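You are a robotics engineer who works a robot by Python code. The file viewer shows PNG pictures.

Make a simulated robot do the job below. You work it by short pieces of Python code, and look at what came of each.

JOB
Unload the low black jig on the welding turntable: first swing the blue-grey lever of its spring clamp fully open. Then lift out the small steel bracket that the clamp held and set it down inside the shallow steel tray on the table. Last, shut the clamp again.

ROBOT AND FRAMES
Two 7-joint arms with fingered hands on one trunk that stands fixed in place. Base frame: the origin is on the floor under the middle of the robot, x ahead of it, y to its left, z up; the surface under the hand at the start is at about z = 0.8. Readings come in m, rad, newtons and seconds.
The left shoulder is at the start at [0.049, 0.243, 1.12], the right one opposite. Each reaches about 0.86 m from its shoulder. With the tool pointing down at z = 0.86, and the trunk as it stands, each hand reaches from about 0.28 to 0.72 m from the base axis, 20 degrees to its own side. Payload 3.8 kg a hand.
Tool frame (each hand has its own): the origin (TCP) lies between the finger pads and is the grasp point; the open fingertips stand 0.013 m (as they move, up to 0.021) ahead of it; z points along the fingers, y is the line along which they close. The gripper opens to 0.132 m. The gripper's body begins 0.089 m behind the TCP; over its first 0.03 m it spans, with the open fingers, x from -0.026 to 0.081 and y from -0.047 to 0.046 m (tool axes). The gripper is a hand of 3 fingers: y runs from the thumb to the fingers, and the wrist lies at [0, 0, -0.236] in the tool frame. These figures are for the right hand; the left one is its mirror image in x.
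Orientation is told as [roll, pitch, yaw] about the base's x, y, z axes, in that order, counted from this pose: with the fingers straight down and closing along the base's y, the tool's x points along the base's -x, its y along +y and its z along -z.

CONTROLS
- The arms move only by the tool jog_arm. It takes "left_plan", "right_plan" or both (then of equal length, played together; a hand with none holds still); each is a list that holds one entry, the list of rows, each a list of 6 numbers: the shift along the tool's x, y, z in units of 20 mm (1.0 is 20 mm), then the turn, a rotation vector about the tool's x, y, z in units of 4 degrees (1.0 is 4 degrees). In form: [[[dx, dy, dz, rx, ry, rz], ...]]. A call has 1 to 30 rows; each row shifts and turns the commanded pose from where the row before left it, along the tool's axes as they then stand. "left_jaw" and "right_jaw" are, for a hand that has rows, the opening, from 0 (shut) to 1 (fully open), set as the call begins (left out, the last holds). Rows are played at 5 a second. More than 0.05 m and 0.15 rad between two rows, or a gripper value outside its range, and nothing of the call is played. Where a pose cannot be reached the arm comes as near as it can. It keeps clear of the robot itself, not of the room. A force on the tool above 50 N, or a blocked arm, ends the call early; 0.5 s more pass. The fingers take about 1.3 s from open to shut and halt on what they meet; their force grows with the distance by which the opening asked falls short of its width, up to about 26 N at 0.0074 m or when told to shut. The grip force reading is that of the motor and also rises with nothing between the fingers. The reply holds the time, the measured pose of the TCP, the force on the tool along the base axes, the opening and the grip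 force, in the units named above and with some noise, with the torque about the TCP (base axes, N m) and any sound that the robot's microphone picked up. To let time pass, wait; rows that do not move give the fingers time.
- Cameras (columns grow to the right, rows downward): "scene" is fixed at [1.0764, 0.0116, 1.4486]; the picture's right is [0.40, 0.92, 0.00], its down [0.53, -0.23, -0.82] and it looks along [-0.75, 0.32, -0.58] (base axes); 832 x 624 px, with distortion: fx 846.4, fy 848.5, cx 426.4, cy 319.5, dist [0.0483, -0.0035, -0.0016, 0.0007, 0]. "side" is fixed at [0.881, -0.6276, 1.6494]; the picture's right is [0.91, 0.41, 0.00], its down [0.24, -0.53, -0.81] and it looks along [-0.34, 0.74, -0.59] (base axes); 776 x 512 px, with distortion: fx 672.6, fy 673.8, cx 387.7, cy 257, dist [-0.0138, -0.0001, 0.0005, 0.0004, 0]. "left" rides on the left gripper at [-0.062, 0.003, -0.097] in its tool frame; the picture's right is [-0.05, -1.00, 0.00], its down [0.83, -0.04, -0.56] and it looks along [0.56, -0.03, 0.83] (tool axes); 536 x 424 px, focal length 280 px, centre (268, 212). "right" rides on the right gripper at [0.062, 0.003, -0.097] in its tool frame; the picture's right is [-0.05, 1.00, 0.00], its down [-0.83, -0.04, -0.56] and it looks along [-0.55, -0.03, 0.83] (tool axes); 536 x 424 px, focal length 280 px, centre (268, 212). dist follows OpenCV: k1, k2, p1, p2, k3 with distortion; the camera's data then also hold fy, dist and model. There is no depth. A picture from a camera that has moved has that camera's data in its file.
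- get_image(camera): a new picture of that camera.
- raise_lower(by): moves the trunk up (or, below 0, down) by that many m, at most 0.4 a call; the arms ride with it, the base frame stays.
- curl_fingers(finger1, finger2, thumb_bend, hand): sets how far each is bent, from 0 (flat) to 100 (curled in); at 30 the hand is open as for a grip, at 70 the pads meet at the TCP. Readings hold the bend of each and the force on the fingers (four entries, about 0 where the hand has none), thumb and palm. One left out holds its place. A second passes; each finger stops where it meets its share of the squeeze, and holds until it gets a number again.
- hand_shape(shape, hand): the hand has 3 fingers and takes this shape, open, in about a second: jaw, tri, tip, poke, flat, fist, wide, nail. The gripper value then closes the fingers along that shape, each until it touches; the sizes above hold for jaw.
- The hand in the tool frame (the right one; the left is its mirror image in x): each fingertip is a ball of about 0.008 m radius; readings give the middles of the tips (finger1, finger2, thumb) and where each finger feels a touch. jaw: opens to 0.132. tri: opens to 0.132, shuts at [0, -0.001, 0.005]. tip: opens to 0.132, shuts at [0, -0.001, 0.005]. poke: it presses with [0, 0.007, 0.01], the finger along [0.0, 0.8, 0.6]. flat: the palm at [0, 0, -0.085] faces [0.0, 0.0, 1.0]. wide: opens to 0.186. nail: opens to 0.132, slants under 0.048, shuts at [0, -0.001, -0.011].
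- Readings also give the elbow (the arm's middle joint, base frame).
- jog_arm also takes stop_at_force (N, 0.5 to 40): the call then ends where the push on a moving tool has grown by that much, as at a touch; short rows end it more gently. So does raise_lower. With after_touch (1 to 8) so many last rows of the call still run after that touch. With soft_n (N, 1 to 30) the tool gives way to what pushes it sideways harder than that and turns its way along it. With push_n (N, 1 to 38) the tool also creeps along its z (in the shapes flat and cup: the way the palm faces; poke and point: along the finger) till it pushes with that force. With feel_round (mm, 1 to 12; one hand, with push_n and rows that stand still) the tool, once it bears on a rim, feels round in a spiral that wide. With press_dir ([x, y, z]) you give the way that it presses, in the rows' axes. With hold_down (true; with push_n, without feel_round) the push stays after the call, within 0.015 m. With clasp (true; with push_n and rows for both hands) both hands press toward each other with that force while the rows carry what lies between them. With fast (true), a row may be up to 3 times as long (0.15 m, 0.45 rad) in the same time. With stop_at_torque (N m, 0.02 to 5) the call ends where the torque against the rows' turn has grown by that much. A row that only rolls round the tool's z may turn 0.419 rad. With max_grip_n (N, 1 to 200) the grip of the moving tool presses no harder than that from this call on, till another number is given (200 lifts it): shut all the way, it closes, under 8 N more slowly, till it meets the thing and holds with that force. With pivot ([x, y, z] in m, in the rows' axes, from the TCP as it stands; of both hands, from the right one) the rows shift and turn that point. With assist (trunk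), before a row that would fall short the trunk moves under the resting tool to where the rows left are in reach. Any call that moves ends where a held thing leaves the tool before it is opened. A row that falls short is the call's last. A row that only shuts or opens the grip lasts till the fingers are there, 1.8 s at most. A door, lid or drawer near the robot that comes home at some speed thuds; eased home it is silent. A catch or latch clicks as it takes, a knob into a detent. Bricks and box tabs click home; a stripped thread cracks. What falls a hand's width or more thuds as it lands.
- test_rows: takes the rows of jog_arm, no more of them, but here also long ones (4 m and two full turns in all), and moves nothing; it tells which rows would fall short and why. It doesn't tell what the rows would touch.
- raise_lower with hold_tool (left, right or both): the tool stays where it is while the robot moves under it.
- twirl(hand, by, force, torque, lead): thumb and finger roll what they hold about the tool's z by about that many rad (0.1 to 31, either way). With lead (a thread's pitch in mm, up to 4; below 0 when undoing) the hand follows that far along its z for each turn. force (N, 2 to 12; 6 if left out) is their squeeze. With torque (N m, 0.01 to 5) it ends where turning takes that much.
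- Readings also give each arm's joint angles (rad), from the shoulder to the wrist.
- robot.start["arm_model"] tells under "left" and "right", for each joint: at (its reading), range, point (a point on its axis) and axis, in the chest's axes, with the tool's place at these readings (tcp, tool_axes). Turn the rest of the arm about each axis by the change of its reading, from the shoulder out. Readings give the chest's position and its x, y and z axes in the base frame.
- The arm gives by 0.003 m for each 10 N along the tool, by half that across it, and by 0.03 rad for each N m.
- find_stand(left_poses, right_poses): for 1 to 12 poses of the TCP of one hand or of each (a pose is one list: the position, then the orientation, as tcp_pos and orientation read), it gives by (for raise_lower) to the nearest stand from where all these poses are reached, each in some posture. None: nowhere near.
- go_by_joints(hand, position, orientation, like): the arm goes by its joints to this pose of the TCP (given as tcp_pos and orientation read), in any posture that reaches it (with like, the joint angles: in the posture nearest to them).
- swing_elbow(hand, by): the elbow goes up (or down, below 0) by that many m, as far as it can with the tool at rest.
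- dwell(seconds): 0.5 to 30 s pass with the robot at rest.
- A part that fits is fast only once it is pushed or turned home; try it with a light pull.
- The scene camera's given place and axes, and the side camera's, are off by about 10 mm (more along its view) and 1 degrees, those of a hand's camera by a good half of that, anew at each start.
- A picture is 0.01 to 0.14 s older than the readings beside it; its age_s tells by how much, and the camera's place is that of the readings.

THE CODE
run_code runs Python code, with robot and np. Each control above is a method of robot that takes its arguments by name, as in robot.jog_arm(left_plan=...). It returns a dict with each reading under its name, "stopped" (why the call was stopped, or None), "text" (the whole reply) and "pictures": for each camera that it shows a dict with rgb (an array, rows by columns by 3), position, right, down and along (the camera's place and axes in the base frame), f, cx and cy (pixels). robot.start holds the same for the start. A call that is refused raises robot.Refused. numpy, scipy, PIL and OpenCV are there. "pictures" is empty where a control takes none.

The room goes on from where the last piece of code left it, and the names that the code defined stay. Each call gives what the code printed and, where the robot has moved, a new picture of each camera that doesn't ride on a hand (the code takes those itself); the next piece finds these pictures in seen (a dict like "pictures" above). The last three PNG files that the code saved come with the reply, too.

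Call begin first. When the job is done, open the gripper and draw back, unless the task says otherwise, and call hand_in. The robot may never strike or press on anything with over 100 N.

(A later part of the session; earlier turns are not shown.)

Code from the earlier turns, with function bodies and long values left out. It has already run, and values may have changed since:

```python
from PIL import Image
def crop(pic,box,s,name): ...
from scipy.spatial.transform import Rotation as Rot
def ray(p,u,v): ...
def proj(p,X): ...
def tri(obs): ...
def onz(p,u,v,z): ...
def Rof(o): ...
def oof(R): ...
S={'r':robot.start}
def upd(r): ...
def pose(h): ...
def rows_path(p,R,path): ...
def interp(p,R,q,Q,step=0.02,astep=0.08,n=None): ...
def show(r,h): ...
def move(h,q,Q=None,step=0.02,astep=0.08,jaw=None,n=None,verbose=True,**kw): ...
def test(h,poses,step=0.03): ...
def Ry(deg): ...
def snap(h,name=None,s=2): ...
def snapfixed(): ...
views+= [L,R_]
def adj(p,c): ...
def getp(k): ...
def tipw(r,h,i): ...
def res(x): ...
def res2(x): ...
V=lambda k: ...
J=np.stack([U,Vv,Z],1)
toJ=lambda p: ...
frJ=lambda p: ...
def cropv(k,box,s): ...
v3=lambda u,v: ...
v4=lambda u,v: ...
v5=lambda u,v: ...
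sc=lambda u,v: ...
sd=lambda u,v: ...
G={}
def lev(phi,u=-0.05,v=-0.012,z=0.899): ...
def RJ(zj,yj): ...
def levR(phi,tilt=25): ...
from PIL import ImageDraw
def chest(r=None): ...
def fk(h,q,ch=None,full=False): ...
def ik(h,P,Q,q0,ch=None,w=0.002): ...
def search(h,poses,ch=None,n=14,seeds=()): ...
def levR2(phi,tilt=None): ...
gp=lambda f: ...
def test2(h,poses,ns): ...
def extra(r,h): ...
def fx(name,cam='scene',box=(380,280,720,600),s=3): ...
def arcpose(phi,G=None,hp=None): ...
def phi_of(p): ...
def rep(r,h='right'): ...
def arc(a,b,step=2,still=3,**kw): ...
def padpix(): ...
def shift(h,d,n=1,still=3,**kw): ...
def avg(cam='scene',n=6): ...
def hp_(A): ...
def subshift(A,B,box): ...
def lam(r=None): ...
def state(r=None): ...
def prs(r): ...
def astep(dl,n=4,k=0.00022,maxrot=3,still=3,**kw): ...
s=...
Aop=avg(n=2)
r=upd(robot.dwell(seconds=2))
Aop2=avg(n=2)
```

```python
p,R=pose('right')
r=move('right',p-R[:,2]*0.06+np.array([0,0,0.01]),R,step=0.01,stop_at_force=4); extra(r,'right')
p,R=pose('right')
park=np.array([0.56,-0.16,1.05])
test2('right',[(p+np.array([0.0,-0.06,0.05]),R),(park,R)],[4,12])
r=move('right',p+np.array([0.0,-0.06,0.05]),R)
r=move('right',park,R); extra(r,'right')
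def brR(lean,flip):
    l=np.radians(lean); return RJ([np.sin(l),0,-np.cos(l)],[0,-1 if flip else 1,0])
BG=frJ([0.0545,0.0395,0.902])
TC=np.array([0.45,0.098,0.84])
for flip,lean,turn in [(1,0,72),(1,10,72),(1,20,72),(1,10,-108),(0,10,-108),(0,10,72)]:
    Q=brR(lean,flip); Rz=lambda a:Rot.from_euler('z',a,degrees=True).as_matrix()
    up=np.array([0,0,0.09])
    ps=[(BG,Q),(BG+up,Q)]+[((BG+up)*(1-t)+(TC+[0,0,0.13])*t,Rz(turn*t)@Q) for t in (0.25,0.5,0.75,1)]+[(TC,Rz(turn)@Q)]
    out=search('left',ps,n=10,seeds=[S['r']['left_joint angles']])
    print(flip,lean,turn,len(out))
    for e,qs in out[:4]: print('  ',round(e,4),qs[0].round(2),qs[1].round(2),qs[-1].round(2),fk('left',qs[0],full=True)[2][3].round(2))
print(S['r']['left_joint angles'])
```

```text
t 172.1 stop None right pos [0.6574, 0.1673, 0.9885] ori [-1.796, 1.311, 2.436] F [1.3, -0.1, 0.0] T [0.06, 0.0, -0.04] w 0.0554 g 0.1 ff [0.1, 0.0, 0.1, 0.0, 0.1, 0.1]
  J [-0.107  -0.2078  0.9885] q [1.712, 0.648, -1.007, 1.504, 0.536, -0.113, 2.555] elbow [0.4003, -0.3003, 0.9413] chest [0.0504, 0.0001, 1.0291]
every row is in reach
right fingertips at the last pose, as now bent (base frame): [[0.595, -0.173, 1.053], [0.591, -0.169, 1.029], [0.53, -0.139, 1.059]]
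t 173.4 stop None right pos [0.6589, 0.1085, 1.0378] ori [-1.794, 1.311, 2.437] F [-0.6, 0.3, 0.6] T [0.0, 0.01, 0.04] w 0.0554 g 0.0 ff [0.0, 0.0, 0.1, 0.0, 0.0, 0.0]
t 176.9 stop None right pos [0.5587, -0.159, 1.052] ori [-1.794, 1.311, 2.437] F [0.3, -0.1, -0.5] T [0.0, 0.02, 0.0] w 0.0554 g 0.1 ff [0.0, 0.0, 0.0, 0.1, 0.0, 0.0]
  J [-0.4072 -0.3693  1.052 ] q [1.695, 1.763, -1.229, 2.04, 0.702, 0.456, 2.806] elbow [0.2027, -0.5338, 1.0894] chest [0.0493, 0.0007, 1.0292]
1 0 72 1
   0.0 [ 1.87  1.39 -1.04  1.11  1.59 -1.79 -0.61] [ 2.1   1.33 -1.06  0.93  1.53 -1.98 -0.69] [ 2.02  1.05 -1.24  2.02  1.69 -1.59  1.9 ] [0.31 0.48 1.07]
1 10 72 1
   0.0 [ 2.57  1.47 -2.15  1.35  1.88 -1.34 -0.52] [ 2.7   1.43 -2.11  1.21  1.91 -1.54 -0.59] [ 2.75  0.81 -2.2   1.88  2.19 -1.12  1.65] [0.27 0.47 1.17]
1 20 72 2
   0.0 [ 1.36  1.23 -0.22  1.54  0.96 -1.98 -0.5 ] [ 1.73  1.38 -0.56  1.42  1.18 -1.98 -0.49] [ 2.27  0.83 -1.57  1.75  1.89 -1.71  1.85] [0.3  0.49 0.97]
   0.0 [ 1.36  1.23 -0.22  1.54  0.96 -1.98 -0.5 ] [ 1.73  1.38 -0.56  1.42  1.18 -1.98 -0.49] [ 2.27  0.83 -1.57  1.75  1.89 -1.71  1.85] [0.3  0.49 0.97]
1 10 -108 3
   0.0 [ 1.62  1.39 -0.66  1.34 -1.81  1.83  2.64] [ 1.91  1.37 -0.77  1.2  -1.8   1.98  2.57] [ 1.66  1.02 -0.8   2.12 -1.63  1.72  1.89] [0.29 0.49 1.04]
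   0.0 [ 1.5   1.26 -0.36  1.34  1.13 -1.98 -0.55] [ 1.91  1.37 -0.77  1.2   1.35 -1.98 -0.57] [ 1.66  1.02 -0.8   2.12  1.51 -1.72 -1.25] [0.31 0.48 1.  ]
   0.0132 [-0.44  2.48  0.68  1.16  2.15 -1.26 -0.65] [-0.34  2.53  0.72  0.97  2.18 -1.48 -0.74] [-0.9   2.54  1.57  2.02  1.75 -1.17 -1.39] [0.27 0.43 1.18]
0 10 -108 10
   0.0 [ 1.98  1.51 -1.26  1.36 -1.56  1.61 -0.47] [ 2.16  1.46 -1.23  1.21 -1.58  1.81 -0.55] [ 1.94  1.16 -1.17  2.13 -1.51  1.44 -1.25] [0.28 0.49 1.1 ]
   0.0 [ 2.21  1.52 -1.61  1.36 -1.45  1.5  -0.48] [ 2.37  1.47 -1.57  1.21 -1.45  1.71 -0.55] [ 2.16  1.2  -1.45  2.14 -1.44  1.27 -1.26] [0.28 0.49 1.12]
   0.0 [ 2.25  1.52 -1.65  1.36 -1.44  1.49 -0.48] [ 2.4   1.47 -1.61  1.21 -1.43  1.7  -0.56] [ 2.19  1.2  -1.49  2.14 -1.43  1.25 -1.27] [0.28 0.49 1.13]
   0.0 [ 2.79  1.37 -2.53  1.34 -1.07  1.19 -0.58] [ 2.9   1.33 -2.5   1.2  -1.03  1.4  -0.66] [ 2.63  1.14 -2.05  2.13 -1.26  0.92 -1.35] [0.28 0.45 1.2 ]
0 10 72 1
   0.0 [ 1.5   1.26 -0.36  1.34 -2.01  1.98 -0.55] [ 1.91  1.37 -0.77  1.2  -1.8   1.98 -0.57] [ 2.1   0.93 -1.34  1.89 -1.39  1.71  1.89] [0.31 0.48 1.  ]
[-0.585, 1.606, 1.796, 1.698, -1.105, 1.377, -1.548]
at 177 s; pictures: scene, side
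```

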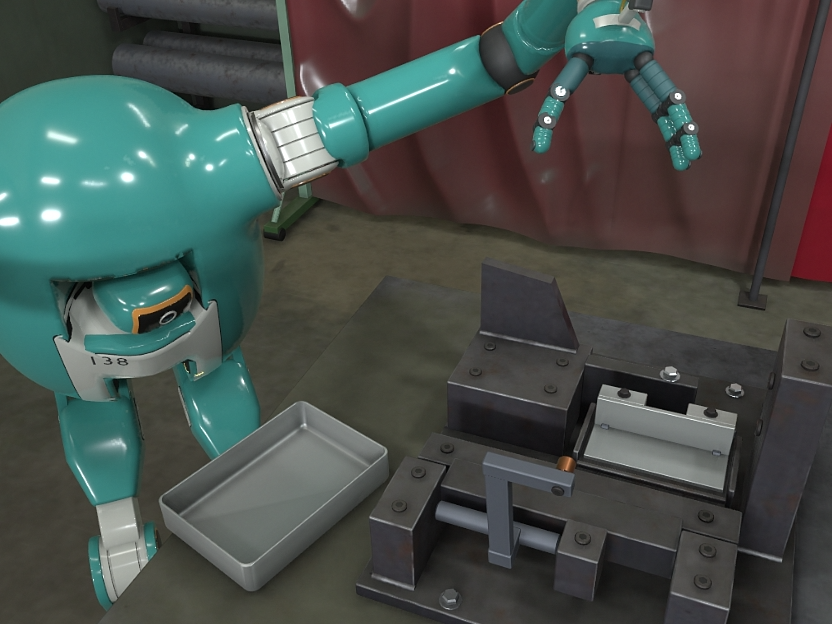

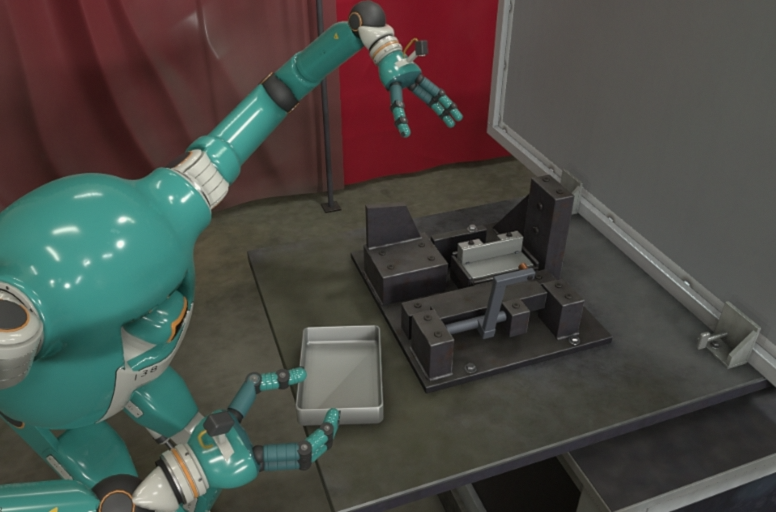

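```python
Rz=lambda a:Rot.from_euler('z',a,degrees=True).as_matrix()
for lean in (10,15):
  Q=brR(lean,1)
  ps=[(frJ([0.03,0.04,1.05]),Q),(BG,Q),(frJ([0.0545,0.0395,0.98]),Q),(frJ([-0.08,0.02,0.99]),Q),(frJ([-0.2,0.0,0.99]),Rz(-30)@Q),(TC+[0,0,0.12],Rz(-108)@Q),(TC,Rz(-108)@Q)]
  for seed in ([-0.44,2.48,0.68,1.16,-1.0,1.26,2.49],[-0.7,1.9,1.5,1.3,-1.0,1.4,2.3],[2.25,1.52,-1.65,1.36,-1.44,1.49,2.66]):
    q=np.array(seed); print('seed',lean,seed)
    for P,Qq in ps:
        q,e=ik('left',P,Qq,q); print('   ',q.round(2),round(e,4),fk('left',q,full=True)[2][3].round(2))
```

```text
seed 10 [-0.44, 2.48, 0.68, 1.16, -1.0, 1.26, 2.49]
    [-0.23  2.54  0.76  0.96 -0.99  1.62  2.43] 0.0 [0.26 0.41 1.21]
    [-0.46  2.47  0.72  1.15 -1.02  1.27  2.5 ] 0.0 [0.27 0.44 1.17]
    [-0.36  2.51  0.75  1.01 -0.99  1.46  2.43] 0.0 [0.27 0.42 1.19]
    [-0.07  2.38  0.77  1.6  -1.09  1.5   2.9 ] 0.0 [0.22 0.45 1.21]
    [ 0.02  2.34  0.91  1.96 -1.05  1.45  2.75] 0.0 [0.2  0.46 1.22]
    [-0.59  2.54  1.57  1.88 -1.1   1.37  1.66] 0.0088 [0.29 0.41 1.18]
    [-0.9   2.54  1.57  2.02 -1.39  1.17  1.75] 0.0132 [0.31 0.43 1.12]
seed 10 [-0.7, 1.9, 1.5, 1.3, -1.0, 1.4, 2.3]
    [-0.51  2.45  1.33  0.94 -1.33  1.79  2.5 ] 0.0 [0.27 0.43 1.18]
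    [-0.76  2.38  1.27  1.14 -1.32  1.44  2.57] 0.0 [0.27 0.46 1.13]
    [-0.64  2.42  1.3   0.99 -1.31  1.62  2.49] 0.0 [0.28 0.45 1.16]
    [-0.46  2.29  1.31  1.59 -1.28  1.67  2.97] 0.0001 [0.24 0.47 1.17]
    [-0.4   2.27  1.42  1.95 -1.18  1.61  2.83] 0.0 [0.23 0.47 1.18]
    [-0.6   2.54  1.57  1.88 -1.1   1.37  1.66] 0.0088 [0.29 0.41 1.17]
    [-0.9   2.54  1.57  2.02 -1.39  1.17  1.75] 0.0132 [0.31 0.43 1.12]
seed 10 [2.25, 1.52, -1.65, 1.36, -1.44, 1.49, 2.66]
    [ 2.52  1.46 -1.59  1.2  -1.43  1.84  2.61] 0.0 [0.28 0.47 1.17]
    [ 2.25  1.52 -1.67  1.36 -1.43  1.49  2.66] 0.0 [0.28 0.49 1.13]
    [ 2.39  1.48 -1.63  1.24 -1.43  1.67  2.6 ] 0.0 [0.28 0.48 1.15]
    [ 2.94  1.52 -2.18  1.74 -1.22  1.55  2.97] 0.0033 [0.23 0.48 1.21]
    [ 2.94  1.54 -1.98  2.1  -1.17  1.52  2.85] 0.0 [0.23 0.48 1.21]
    [ 2.66  1.23 -1.72  2.02 -1.07  1.29  1.71] 0.0 [0.31 0.41 1.21]
    [ 2.47  1.19 -1.83  2.13 -1.34  1.05  1.83] 0.0 [0.34 0.4  1.17]
seed 15 [-0.44, 2.48, 0.68, 1.16, -1.0, 1.26, 2.49]
    [-0.14  2.51  0.69  1.1  -1.05  1.54  2.51] 0.0 [0.24 0.42 1.22]
    [-0.37  2.45  0.64  1.28 -1.1   1.19  2.6 ] 0.0 [0.26 0.44 1.18]
    [-0.27  2.48  0.67  1.15 -1.06  1.37  2.51] 0.0 [0.26 0.43 1.2 ]
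    [ 0.02  2.39  0.69  1.69 -1.15  1.44  2.96] 0.0 [0.21 0.45 1.22]
    [ 0.12  2.34  0.83  2.04 -1.1   1.39  2.8 ] 0.0 [0.19 0.46 1.22]
    [-0.35  2.54  1.27  1.91 -0.98  1.18  1.58] 0.0001 [0.27 0.41 1.21]
    [-0.86  2.54  1.52  2.03 -1.39  1.1   1.76] 0.0006 [0.31 0.42 1.12]
seed 15 [-0.7, 1.9, 1.5, 1.3, -1.0, 1.4, 2.3]
    [-0.49  2.4   1.34  1.09 -1.41  1.74  2.58] 0.0 [0.26 0.45 1.18]
    [-0.74  2.33  1.26  1.27 -1.42  1.39  2.67] 0.0 [0.26 0.47 1.14]
    [-0.62  2.37  1.3   1.14 -1.4   1.57  2.58] 0.0 [0.26 0.46 1.16]
    [-0.02  2.37  0.75  1.69 -1.17  1.47  2.97] 0.0002 [0.21 0.45 1.22]
    [ 0.07  2.32  0.89  2.04 -1.12  1.42  2.81] 0.0 [0.19 0.46 1.22]
    [-0.35  2.54  1.27  1.91 -0.98  1.19  1.58] 0.0001 [0.27 0.41 1.21]
    [-0.86  2.54  1.52  2.03 -1.39  1.1   1.76] 0.0006 [0.31 0.42 1.12]
seed 15 [2.25, 1.52, -1.65, 1.36, -1.44, 1.49, 2.66]
    [ 2.52  1.5  -1.58  1.32 -1.49  1.8   2.67] 0.0 [0.27 0.47 1.17]
    [ 2.26  1.56 -1.67  1.47 -1.52  1.44  2.74] 0.0 [0.27 0.49 1.13]
    [ 2.4   1.52 -1.63  1.36 -1.5   1.62  2.67] 0.0 [0.27 0.48 1.15]
    [ 2.94  1.53 -2.16  1.78 -1.29  1.55  2.97] 0.0131 [0.23 0.48 1.21]
    [ 2.94  1.57 -1.95  2.18 -1.25  1.5   2.92] 0.0 [0.22 0.48 1.2 ]
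    [ 2.64  1.3  -1.7   2.07 -1.1   1.22  1.72] 0.0 [0.3  0.43 1.2 ]
    [ 2.44  1.25 -1.82  2.19 -1.4   0.98  1.84] 0.0 [0.33 0.42 1.16]
at 177 s; pictures: none, as the robot has not moved
```

```python
Q=brR(10,1); Pm=np.array([0.45,0.43,1.10]); Qm=brR(20,1)
for seed in ([2.5,1.5,-1.6,1.6,-1.4,1.7,2.7],[2.5,1.5,-1.6,1.6,1.7,-1.7,-0.45]):
  for Qm in (Rz(-25)@brR(20,1),):
    qt,e=ik('left',Pm,Qm,np.array(seed)); print(qt.round(2),e)
    q0=np.array(S['r']['left_joint angles'])
    for t in np.linspace(0,1,9):
        p,R,pts=fk('left',q0+(qt-q0)*t,full=True); print('  ',p.round(3),R[:,2].round(2),pts[3].round(2))
```

```text
[ 2.69  1.86 -1.43  1.81 -1.38  1.93  2.43] 1.0795084947173838e-05
   [0.449 0.469 1.131] [ 0.7  -0.32 -0.64] [0.05 0.56 1.09]
   [0.464 0.447 1.091] [ 0.62 -0.37 -0.69] [0.09 0.56 1.07]
   [0.48  0.417 1.066] [ 0.54 -0.39 -0.75] [0.12 0.56 1.06]
   [0.491 0.391 1.055] [ 0.47 -0.36 -0.81] [0.16 0.55 1.06]
   [0.496 0.377 1.055] [ 0.42 -0.28 -0.86] [0.18 0.54 1.08]
   [0.495 0.376 1.064] [ 0.39 -0.18 -0.9 ] [0.19 0.54 1.1 ]
   [0.486 0.388 1.078] [ 0.37 -0.06 -0.93] [0.19 0.53 1.12]
   [0.471 0.408 1.091] [ 0.35  0.04 -0.94] [0.18 0.53 1.14]
   [0.45 0.43 1.1 ] [ 0.32  0.12 -0.94] [0.17 0.53 1.15]
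[ 2.69  1.86 -1.43  1.81  1.76 -1.93 -0.71] 1.0711248951499662e-05
   [0.449 0.469 1.131] [ 0.7  -0.32 -0.64] [0.05 0.56 1.09]
   [0.489 0.378 1.211] [ 0.72 -0.67 -0.18] [0.09 0.56 1.07]
   [0.508 0.346 1.31 ] [ 0.66 -0.69  0.29] [0.12 0.56 1.06]
   [0.54  0.364 1.378] [ 0.68 -0.47  0.56] [0.16 0.55 1.06]
   [0.589 0.401 1.389] [ 0.81 -0.18  0.55] [0.18 0.54 1.08]
   [0.629 0.432 1.341] [0.96 0.06 0.27] [0.19 0.54 1.1 ]
   [0.626 0.446 1.254] [ 0.97  0.18 -0.18] [0.19 0.53 1.12]
   [0.563 0.443 1.161] [ 0.74  0.19 -0.64] [0.18 0.53 1.14]
   [0.45 0.43 1.1 ] [ 0.32  0.12 -0.94] [0.17 0.53 1.15]
at 177 s; pictures: none, as the robot has not moved
```

```python
r=upd(robot.jog_arm(left_plan=[[[0]*6]*3],left_jaw=0.24))
r=upd(robot.go_by_joints(hand='left',position=[float(x) for x in Pm],orientation=[float(x) for x in oof(Qm)],like=[2.69,1.86,-1.43,1.81,-1.38,1.93,2.43])); show(r,'left'); extra(r,'left')
Q=brR(10,1)
test2('left',[(frJ([0.035,0.0395,1.04]),Q),(frJ([0.05,0.0395,0.96]),Q),(frJ([0.0545,0.0395,0.899]),Q),(frJ([0.0545,0.0395,0.98]),Q),(frJ([-0.08,0.02,0.99]),Rz(-20)@Q),(frJ([-0.2,0.0,0.99]),Rz(-50)@Q),(TC+[0,0,0.12],Rz(-108)@Q),(TC,Rz(-108)@Q)],[4,3,2,2,4,4,6,3]);
```

```text
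t 186.1 stop None left pos [0.4498, 0.431, 1.1005] ori [-0.002, 0.347, -2.794] F [-0.6, -0.1, 0.3] T [-0.01, 0.03, -0.02] w 0.0324 g 0.0 ff [0.0, 0.0, 0.0, 0.1, 0.0, 0.1]
  J [-0.0681  0.1256  1.1005] q [2.429, 1.855, -1.152, 1.812, -1.382, 1.955, 2.435] elbow [0.1683, 0.5315, 1.1462] chest [0.051, 0.0, 1.0294]
every row is in reach
left fingertips at the last pose, as now bent (base frame): [[0.425, 0.096, 0.833], [0.435, 0.075, 0.837], [0.473, 0.107, 0.836]]
at 186 s; pictures: scene, side
```

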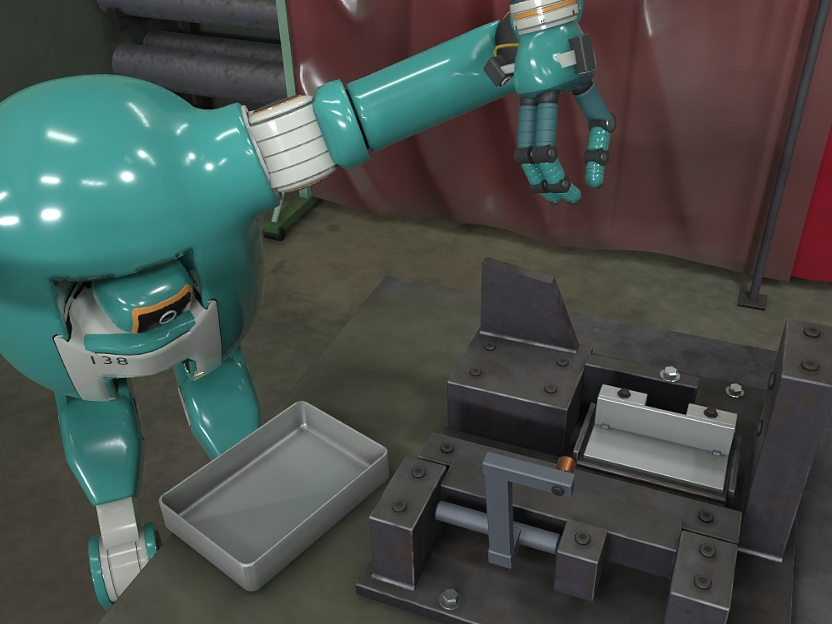

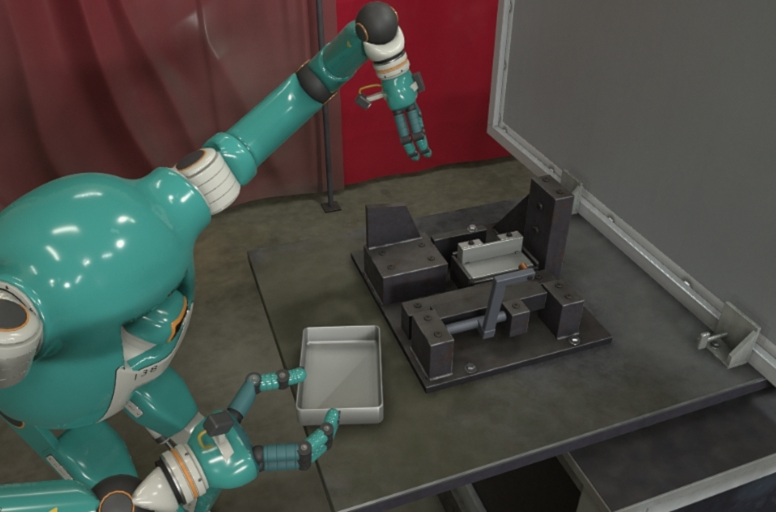

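```python
r=move('left',frJ([0.035,0.0395,1.04]),Q); extra(r,'left')
r=move('left',frJ([0.0535,0.0395,0.948]),Q,step=0.01,stop_at_force=4); extra(r,'left')
r=upd(robot.dwell(seconds=0.5)); extra(r,'left')
p=snap('left','a.png'); 
im=Image.open('a.png').convert('RGB'); d=ImageDraw.Draw(im); c=V(len(views)-1)
for k in ['web_top_+u-v','web_top_-u-v','lug2_-u+v','lug1_+u+v','lug1_+u-v','lug2_-u-v','br_plate_+u-v']:
    u,v=proj(c,frJ(G[k]))[0]*2; d.ellipse((u-3,v-3,u+3,v+3),fill='red')
im.save('a.png'); fx('c.png',box=(500,240,800,540));
```

```text
t 188.4 stop None left pos [0.5839, 0.4419, 1.0405] ori [0.003, 0.174, -2.358] F [1.2, 0.6, -0.7] T [0.03, 0.01, -0.01] w 0.0324 g 0.2 ff [0.0, 0.1, 0.1, 0.1, 0.1, 0.0]
  J [0.0346 0.0387 1.0405] q [2.285, 1.449, -1.251, 1.204, -1.562, 1.915, 2.613] elbow [0.2917, 0.4703, 1.147] chest [0.051, -0.0001, 1.0294]
t 192.5 stop None left pos [0.5981, 0.4561, 0.9483] ori [0.003, 0.174, -2.36] F [0.4, 0.3, -0.1] T [0.02, 0.02, -0.02] w 0.0324 g 0.1 ff [0.0, 0.0, 0.0, 0.0, 0.0, 0.1]
  J [0.0547 0.0387 0.9483] q [2.101, 1.501, -1.306, 1.306, -1.538, 1.689, 2.635] elbow [0.2817, 0.4878, 1.117] chest [0.0496, 0.0002, 1.03]
  J [0.0546 0.0384 0.9487] q [2.101, 1.501, -1.304, 1.306, -1.538, 1.689, 2.635] elbow [0.2817, 0.4878, 1.117] chest [0.0497, 0.0001, 1.03]
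view 19 [0.5443 0.4    1.0334] [ 0.472  0.506 -0.722]
at 193 s; pictures: scene, side, a.png, c.png
```

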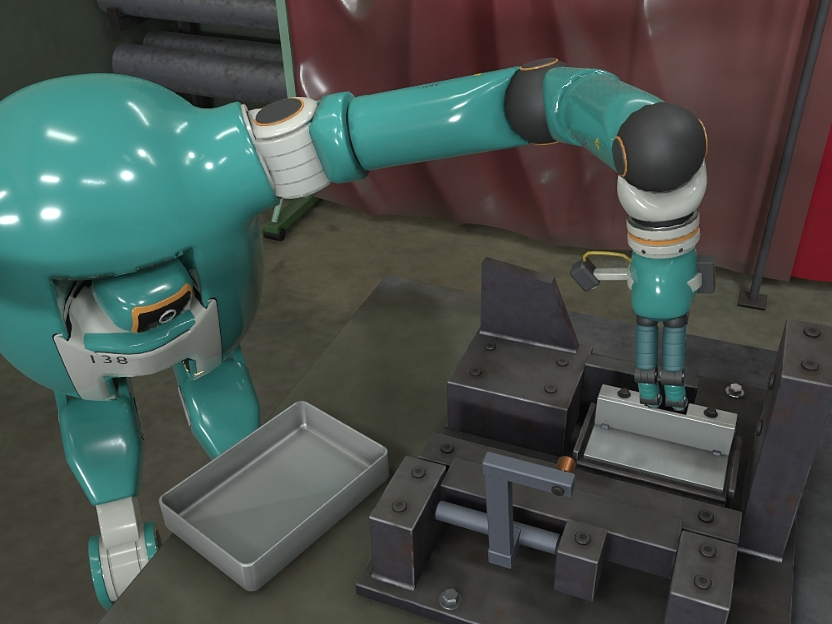

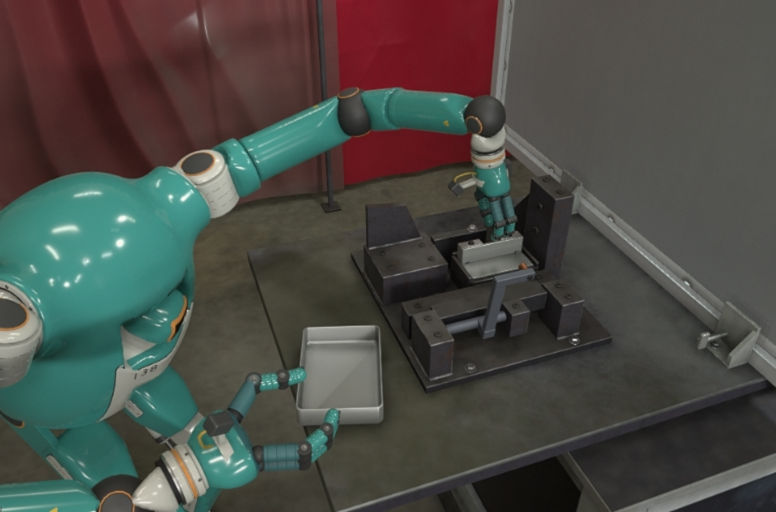

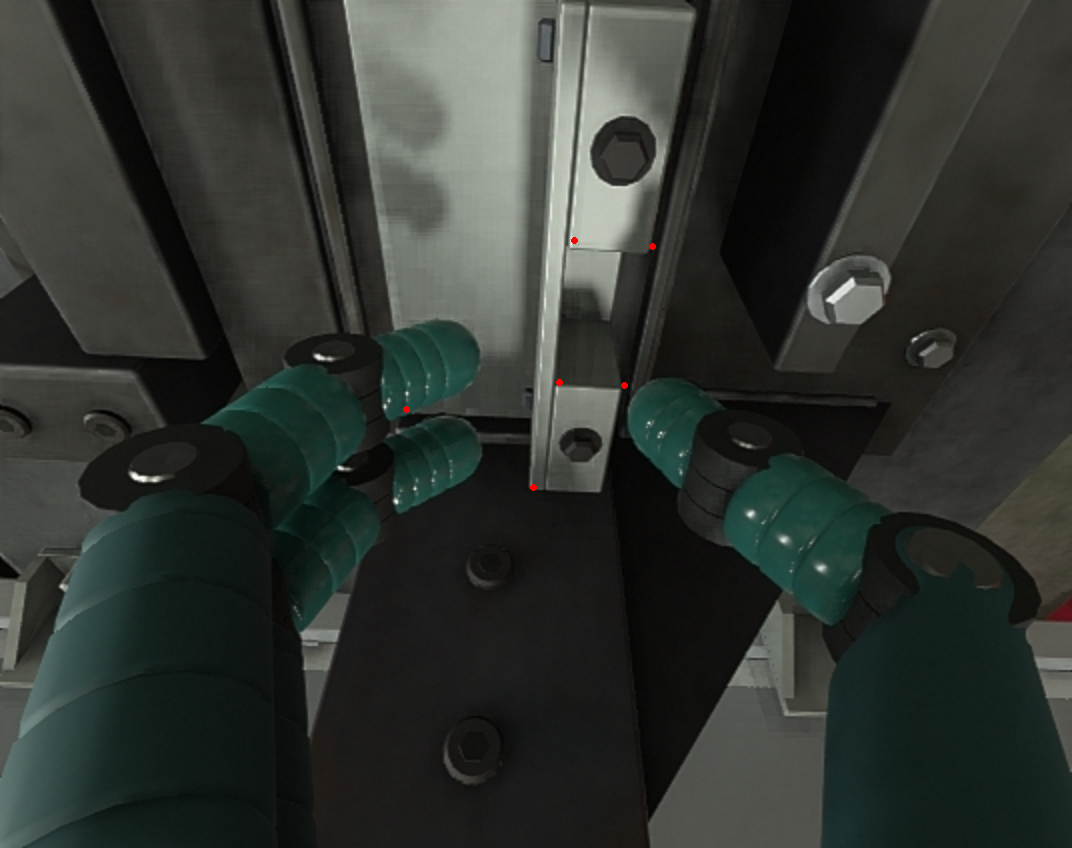

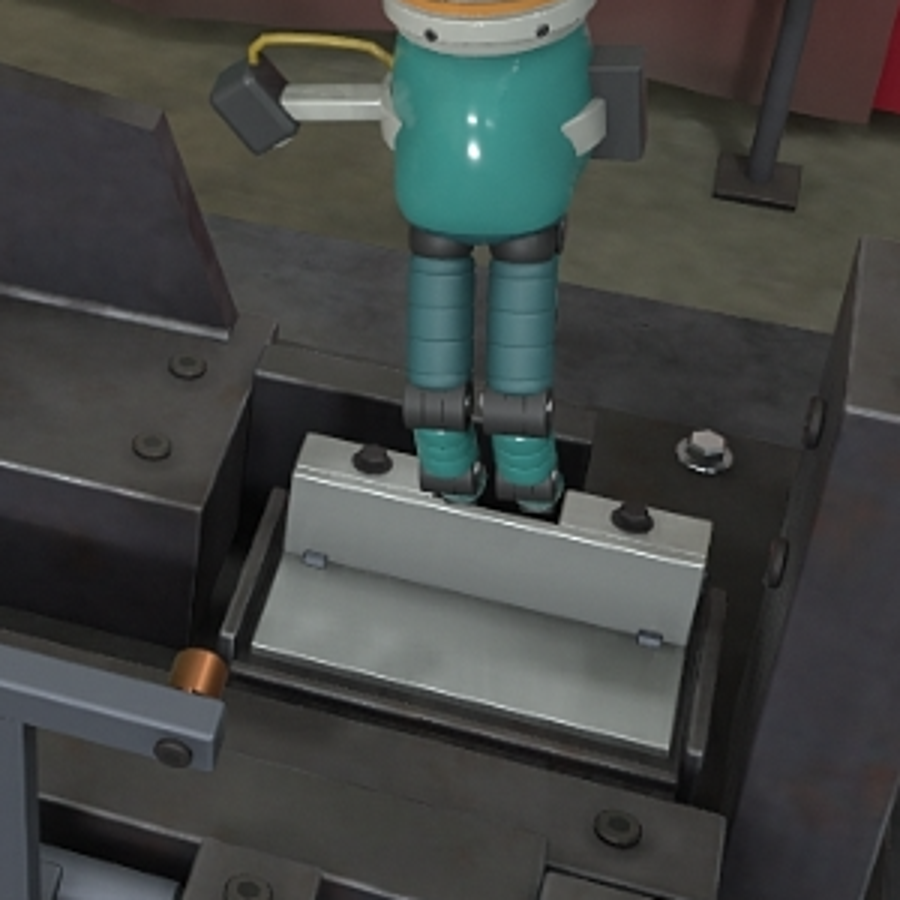

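```python
p,R=pose('left')
r=move('left',frJ([0.0552,0.0388,0.9005]),R,step=0.006,stop_at_force=3); extra(r,'left')
if not r['stopped']:
    r=upd(robot.jog_arm(left_plan=[[[0]*6]*8],left_jaw=0.0,max_grip_n=200)); show(r,'left'); extra(r,'left')
    print(r['left_mean force'],[toJ(tipw(r,'left',i)).round(4) for i in range(3)])
snap('left','a.png'); fx('c.png',box=(500,240,800,540));
```

```text
t 195.4 stop None left pos [0.5967, 0.4574, 0.8993] ori [0.003, 0.174, -2.36] F [-0.3, -0.2, 0.1] T [-0.02, -0.02, -0.01] w 0.0324 g 0.0 ff [0.1, 0.1, 0.1, 0.0, 0.1, 0.1]
  J [0.0546 0.0406 0.8993] q [2.0, 1.522, -1.316, 1.374, -1.539, 1.578, 2.672] elbow [0.2758, 0.4961, 1.0996] chest [0.0497, 0.0001, 1.03]
t 198.8 stop None left pos [0.5971, 0.4572, 0.8989] ori [0.005, 0.174, -2.36] F [0.7, -1.1, 0.1] T [-0.03, -0.06, 0.0] w 0.0031 g 25.4 ff [11.9, 11.9, 0.1, 0.0, 22.4, 0.0]
  J [0.0548 0.0402 0.8989] q [2.0, 1.522, -1.316, 1.374, -1.538, 1.576, 2.672] elbow [0.2758, 0.4961, 1.0996] chest [0.0499, 0.0001, 1.03]
[0.49, -0.44, 0.17] [array([0.0438, 0.0313, 0.892 ]), array([0.0676, 0.0315, 0.8968]), array([0.0557, 0.0469, 0.8954])]
view 20 [0.5441 0.4003 0.9843] [ 0.471  0.506 -0.723]
at 199 s; pictures: scene, side, a.png, c.png
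```

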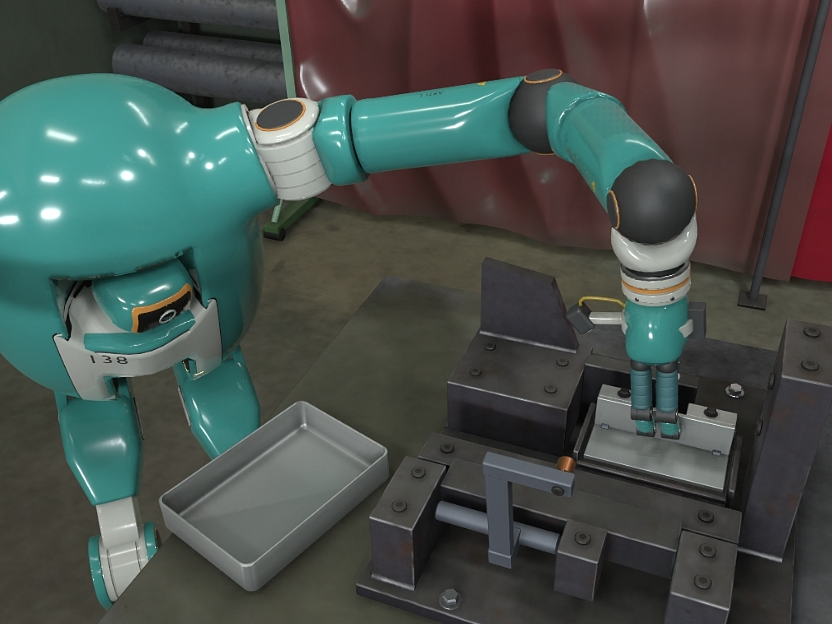

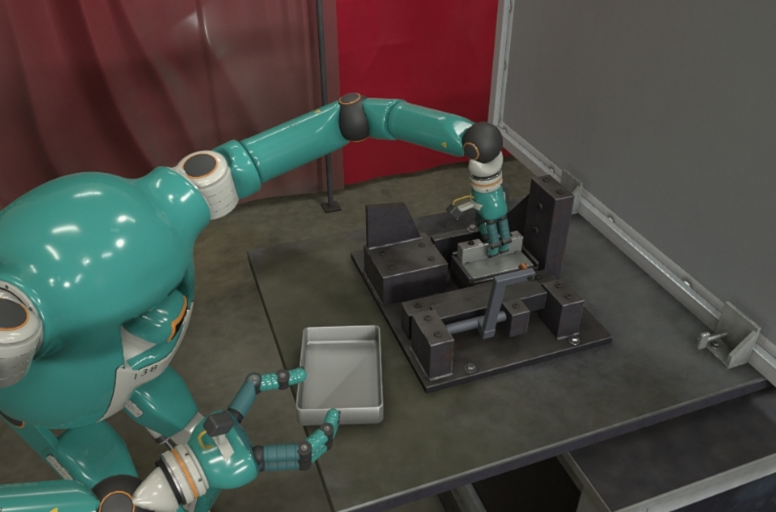

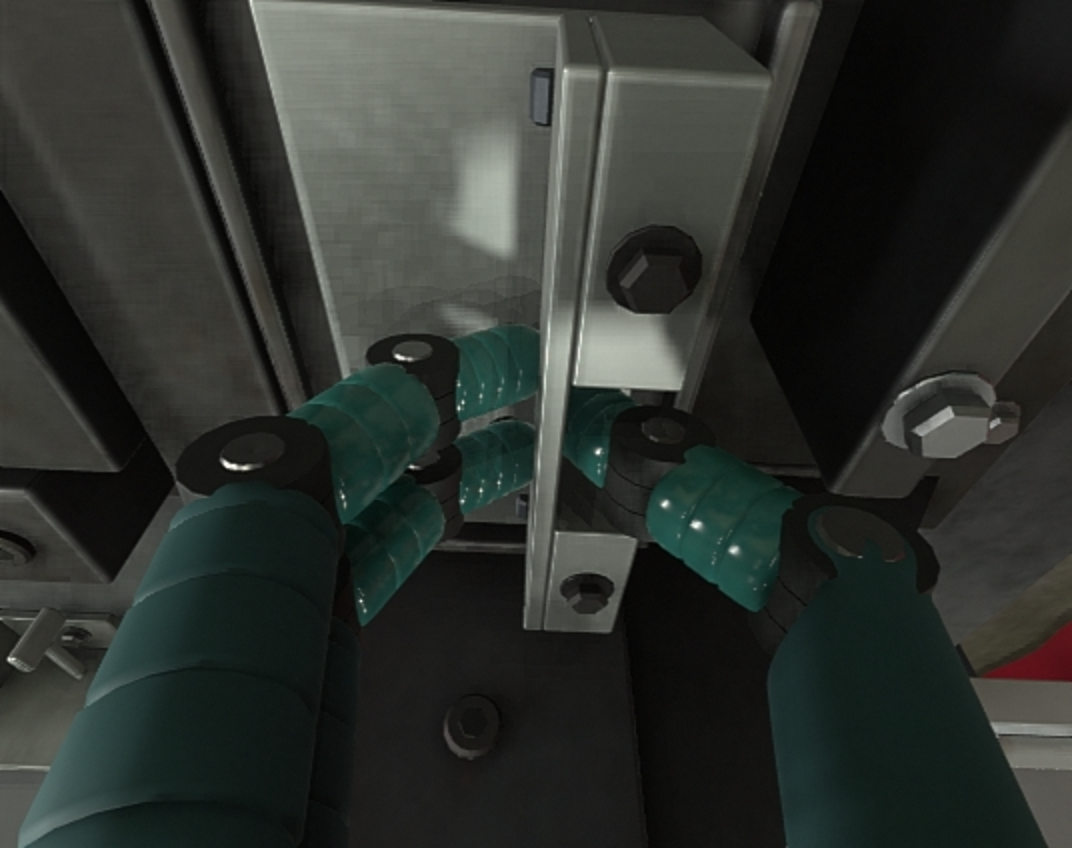

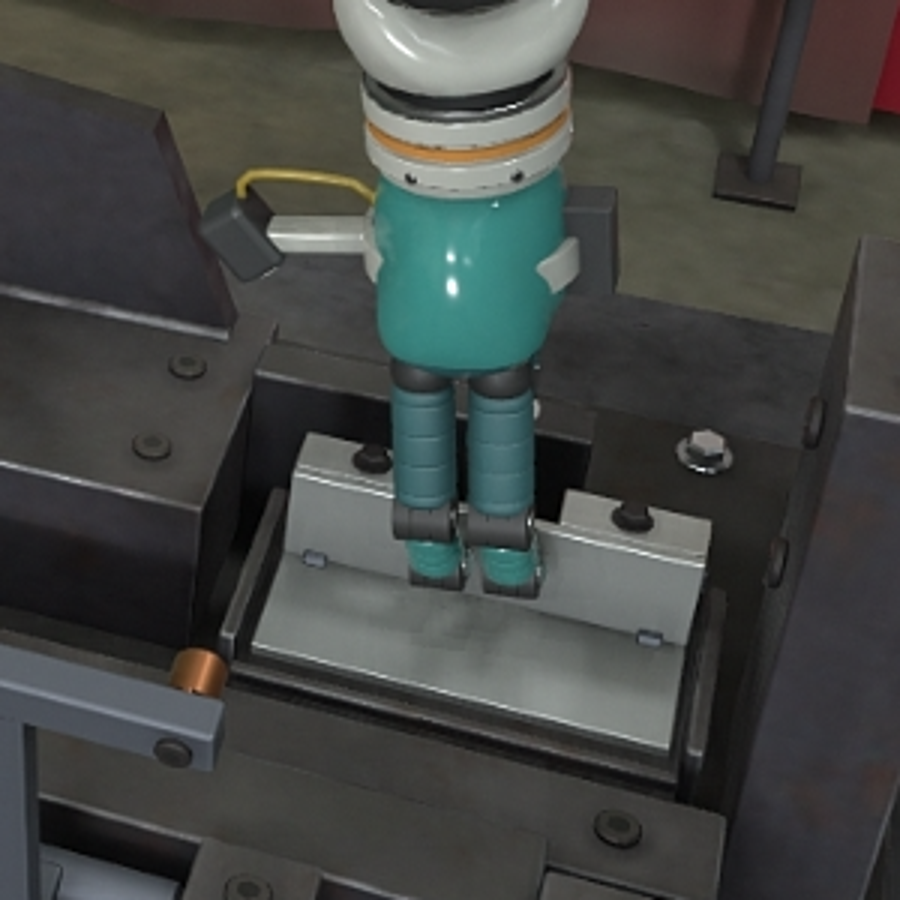

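```python
GB=pose('left')
for dz in (0.005,0.005,0.008):
    r=shift('left',[0,0,dz],n=4,stop_at_force=20); show(r,'left'); extra(r,'left'); print(r.get('left_mean force'))
    if r['stopped']: break
r=upd(robot.dwell(seconds=1.5)); show(r,'left')
snap('left','a.png'); fx('c.png',box=(500,240,800,540));
```

```text
t 200.3 stop None left pos [0.5974, 0.4566, 0.9018] ori [0.003, 0.174, -2.36] F [0.6, -0.5, -3.6] T [-0.02, 0.01, 0.02] w 0.0029 g 25.7 ff [11.2, 11.4, 0.0, 0.0, 22.3, 0.0]
  J [0.0546 0.0396 0.9018] q [2.005, 1.52, -1.314, 1.368, -1.539, 1.585, 2.67] elbow [0.2767, 0.4949, 1.1015] chest [0.0501, 0.0004, 1.0299]
[0.36, -0.33, -3.94]
t 201.9 stop None left pos [0.5961, 0.4553, 0.9088] ori [0.003, 0.174, -2.36] F [0.6, 0.7, -5.5] T [0.0, -0.01, 0.01] w 0.0029 g 26.1 ff [11.3, 11.3, 0.0, 0.0, 22.3, 0.1]
  J [0.0527 0.0396 0.9088] q [2.016, 1.518, -1.307, 1.361, -1.539, 1.599, 2.665] elbow [0.2758, 0.495, 1.103] chest [0.0501, 0.0004, 1.03]
[-0.08, 0.01, -5.91]
t 203.6 stop None left pos [0.5971, 0.4569, 0.9167] ori [0.003, 0.174, -2.36] F [0.0, 0.3, -5.4] T [0.01, -0.02, -0.02] w 0.0029 g 25.7 ff [11.2, 11.2, 0.0, 0.1, 22.2, 0.0]
  J [0.0546 0.04   0.9167] q [2.03, 1.517, -1.302, 1.353, -1.539, 1.62, 2.66] elbow [0.2775, 0.4922, 1.1038] chest [0.0501, 0.0004, 1.03]
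[0.08, 0.39, -6.35]
t 205.1 stop None left pos [0.5971, 0.4568, 0.9166] ori [0.003, 0.174, -2.36] F [0.5, -1.0, -6.7] T [-0.03, 0.01, -0.04] w 0.0029 g 26.2 ff [11.2, 11.4, 0.0, 0.1, 22.2, 0.1]
view 21 [0.5432 0.3997 1.0027] [ 0.47   0.506 -0.723]
at 205 s; pictures: scene, side, a.png, c.png
```

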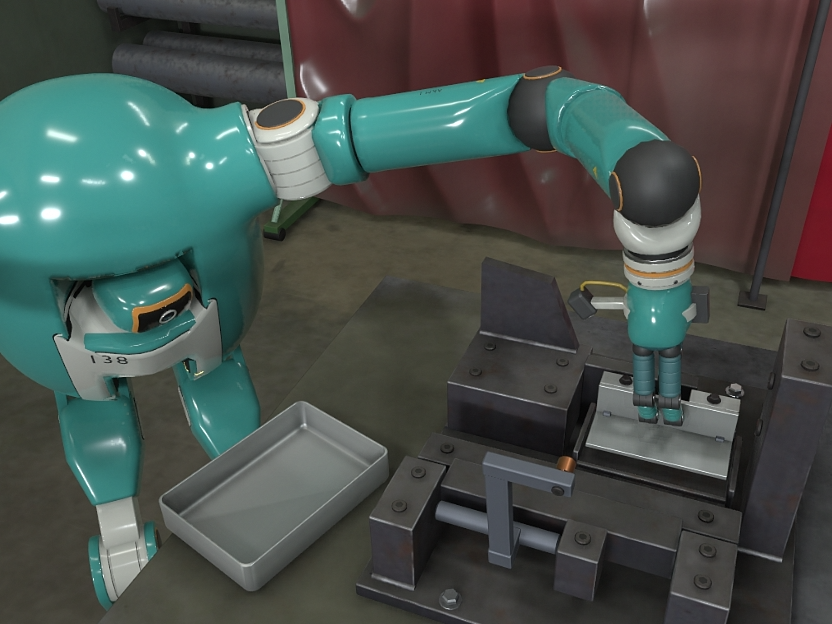

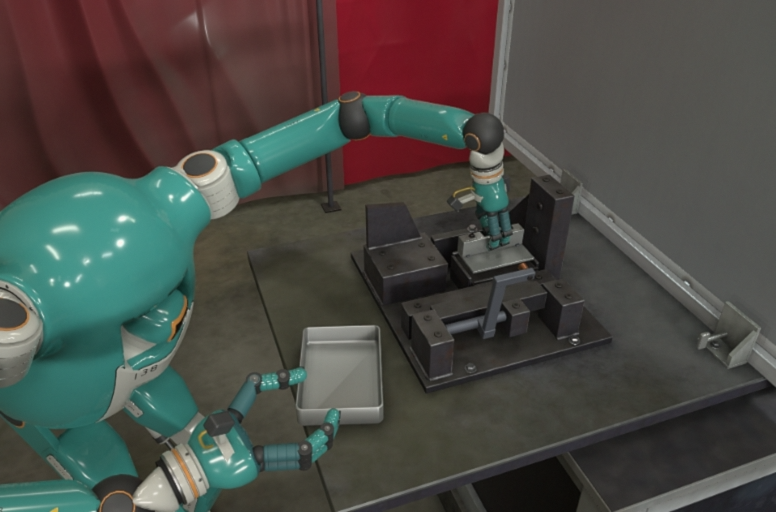

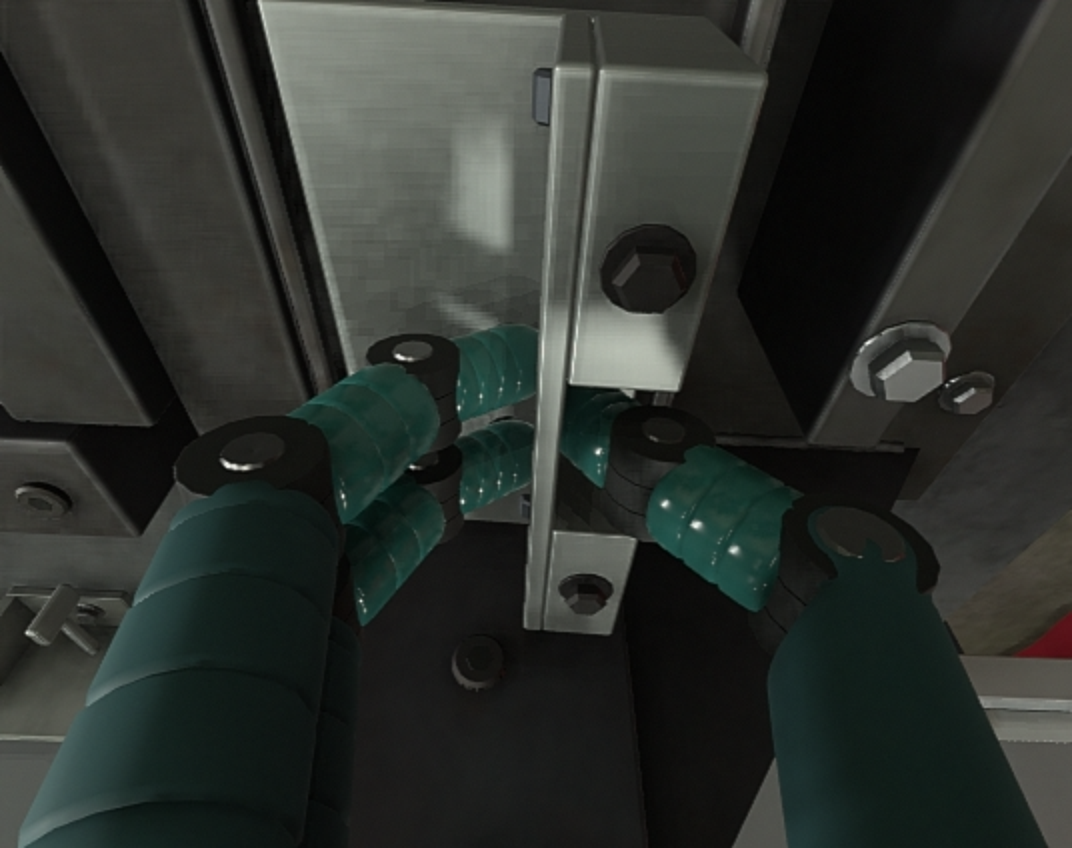

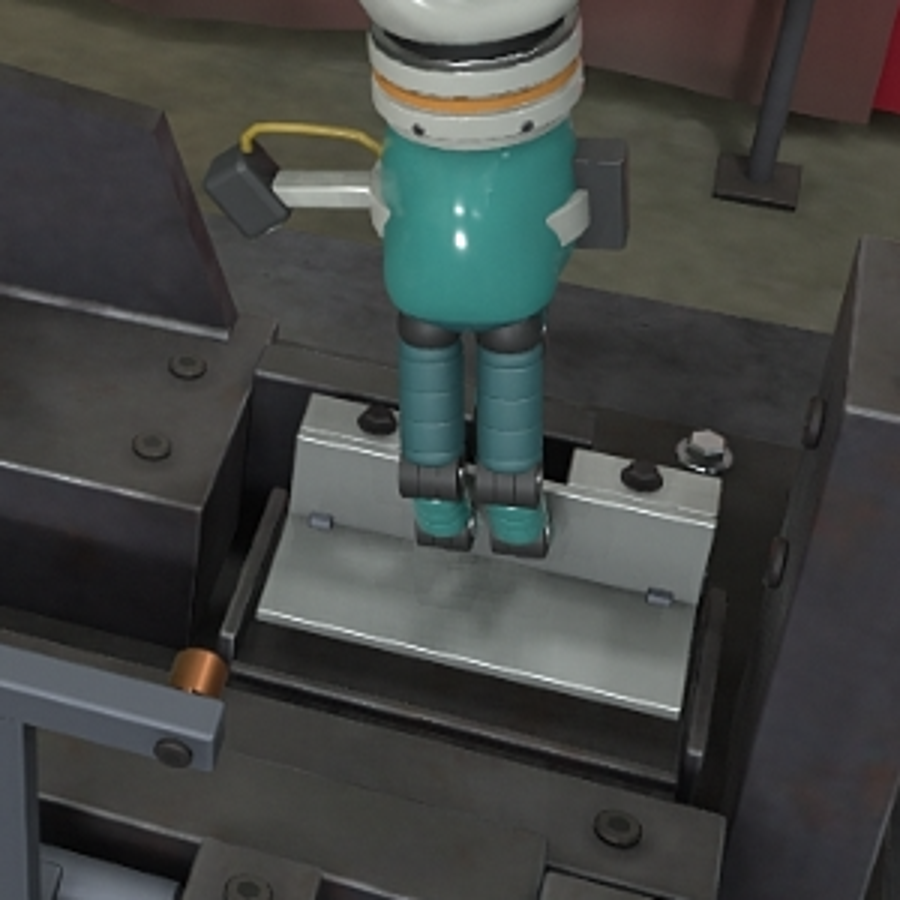

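```python
Q=GB[1]
TP=np.array([0.463,0.1056,0.0])
for P,Qq in [(frJ([0.05,0.04,0.985]),Q),(frJ([-0.08,0.02,0.99]),Rz(-20)@Q),(frJ([-0.2,-0.02,0.99]),Rz(-55)@Q),(TP+[0,0,0.97],Rz(-107.4)@Q),(TP+[0,0,0.90],Rz(-107.4)@Q)]:
    r=move('left',P,Qq,step=0.01,astep=0.05); extra(r,'left')
    if r['stopped'] or np.linalg.norm(pose('left')[0]-P)>0.008: print('HALT'); break
r=upd(robot.dwell(seconds=0.5)); show(r,'left')
snap('left','a.png'); fx('b.png',box=(130,330,430,610)); fx('c.png',cam='side',box=(260,260,440,440),s=5);
```

```text
t 206.8 stop None left pos [0.5922, 0.453, 0.9858] ori [0.003, 0.174, -2.36] F [-0.6, 0.2, -6.0] T [0.04, 0.01, 0.01] w 0.0029 g 26.6 ff [11.3, 11.1, 0.0, 0.0, 22.2, 0.0]
  J [0.0483 0.0407 0.9858] q [2.154, 1.482, -1.229, 1.26, -1.566, 1.806, 2.618] elbow [0.2846, 0.4799, 1.1178] chest [0.0506, -0.0002, 1.0268]
t 210.2 stop None left pos [0.5199, 0.3482, 0.9885] ori [0.005, 0.173, -2.707] F [1.0, 0.1, -5.9] T [0.03, -0.03, 0.0] w 0.0029 g 26.0 ff [11.4, 11.0, 0.0, 0.1, 22.1, 0.1]
  J [-0.0768  0.0174  0.9885] q [2.187, 1.606, -1.183, 1.777, -1.386, 1.792, 2.705] elbow [0.251, 0.5, 1.1265] chest [0.051, 0.0002, 1.0246]
t 213.3 stop None left pos [0.4575, 0.2359, 0.9901] ori [0.001, 0.169, 2.963] F [-0.2, 0.2, -6.1] T [0.0, -0.03, 0.01] w 0.0029 g 25.9 ff [11.4, 11.4, 0.0, 0.0, 22.5, 0.1]
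  J [-0.2003 -0.0181  0.9901] q [2.225, 1.531, -1.1, 2.056, -1.234, 1.731, 2.491] elbow [0.273, 0.4878, 1.1335] chest [0.0508, 0.0002, 1.0251]
t 217.5 stop None left pos [0.4622, 0.1048, 0.9719] ori [0.003, 0.179, 2.048] F [0.0, -0.1, -6.7] T [0.0, 0.01, 0.0] w 0.0026 g 25.6 ff [11.1, 11.2, 0.0, 0.1, 22.1, 0.0]
  J [-0.2895 -0.1143  0.9719] q [2.18, 1.183, -1.054, 1.958, -1.243, 1.658, 1.817] elbow [0.3521, 0.4156, 1.1165] chest [0.0511, 0.0005, 1.0262]
t 219.5 stop None left pos [0.4632, 0.1057, 0.9001] ori [0.003, 0.179, 2.048] F [0.7, 0.1, -6.1] T [-0.02, -0.02, -0.02] w 0.0026 g 26.4 ff [11.2, 11.2, 0.0, 0.1, 22.0, 0.1]
  J [-0.2881 -0.1144  0.9001] q [2.037, 1.19, -1.112, 2.058, -1.381, 1.529, 1.838] elbow [0.3534, 0.4247, 1.0893] chest [0.0509, 0.0007, 1.0282]
t 220.0 stop None left pos [0.4633, 0.1056, 0.9005] ori [0.003, 0.179, 2.048] F [0.3, 0.2, -6.3] T [0.0, -0.01, -0.02] w 0.0026 g 25.6 ff [11.1, 11.2, 0.0, 0.0, 22.0, 0.1]
view 22 [0.4238 0.1748 0.9853] [ 0.343 -0.604 -0.72 ]
at 220 s; pictures: scene, side, a.png, b.png, c.png
```

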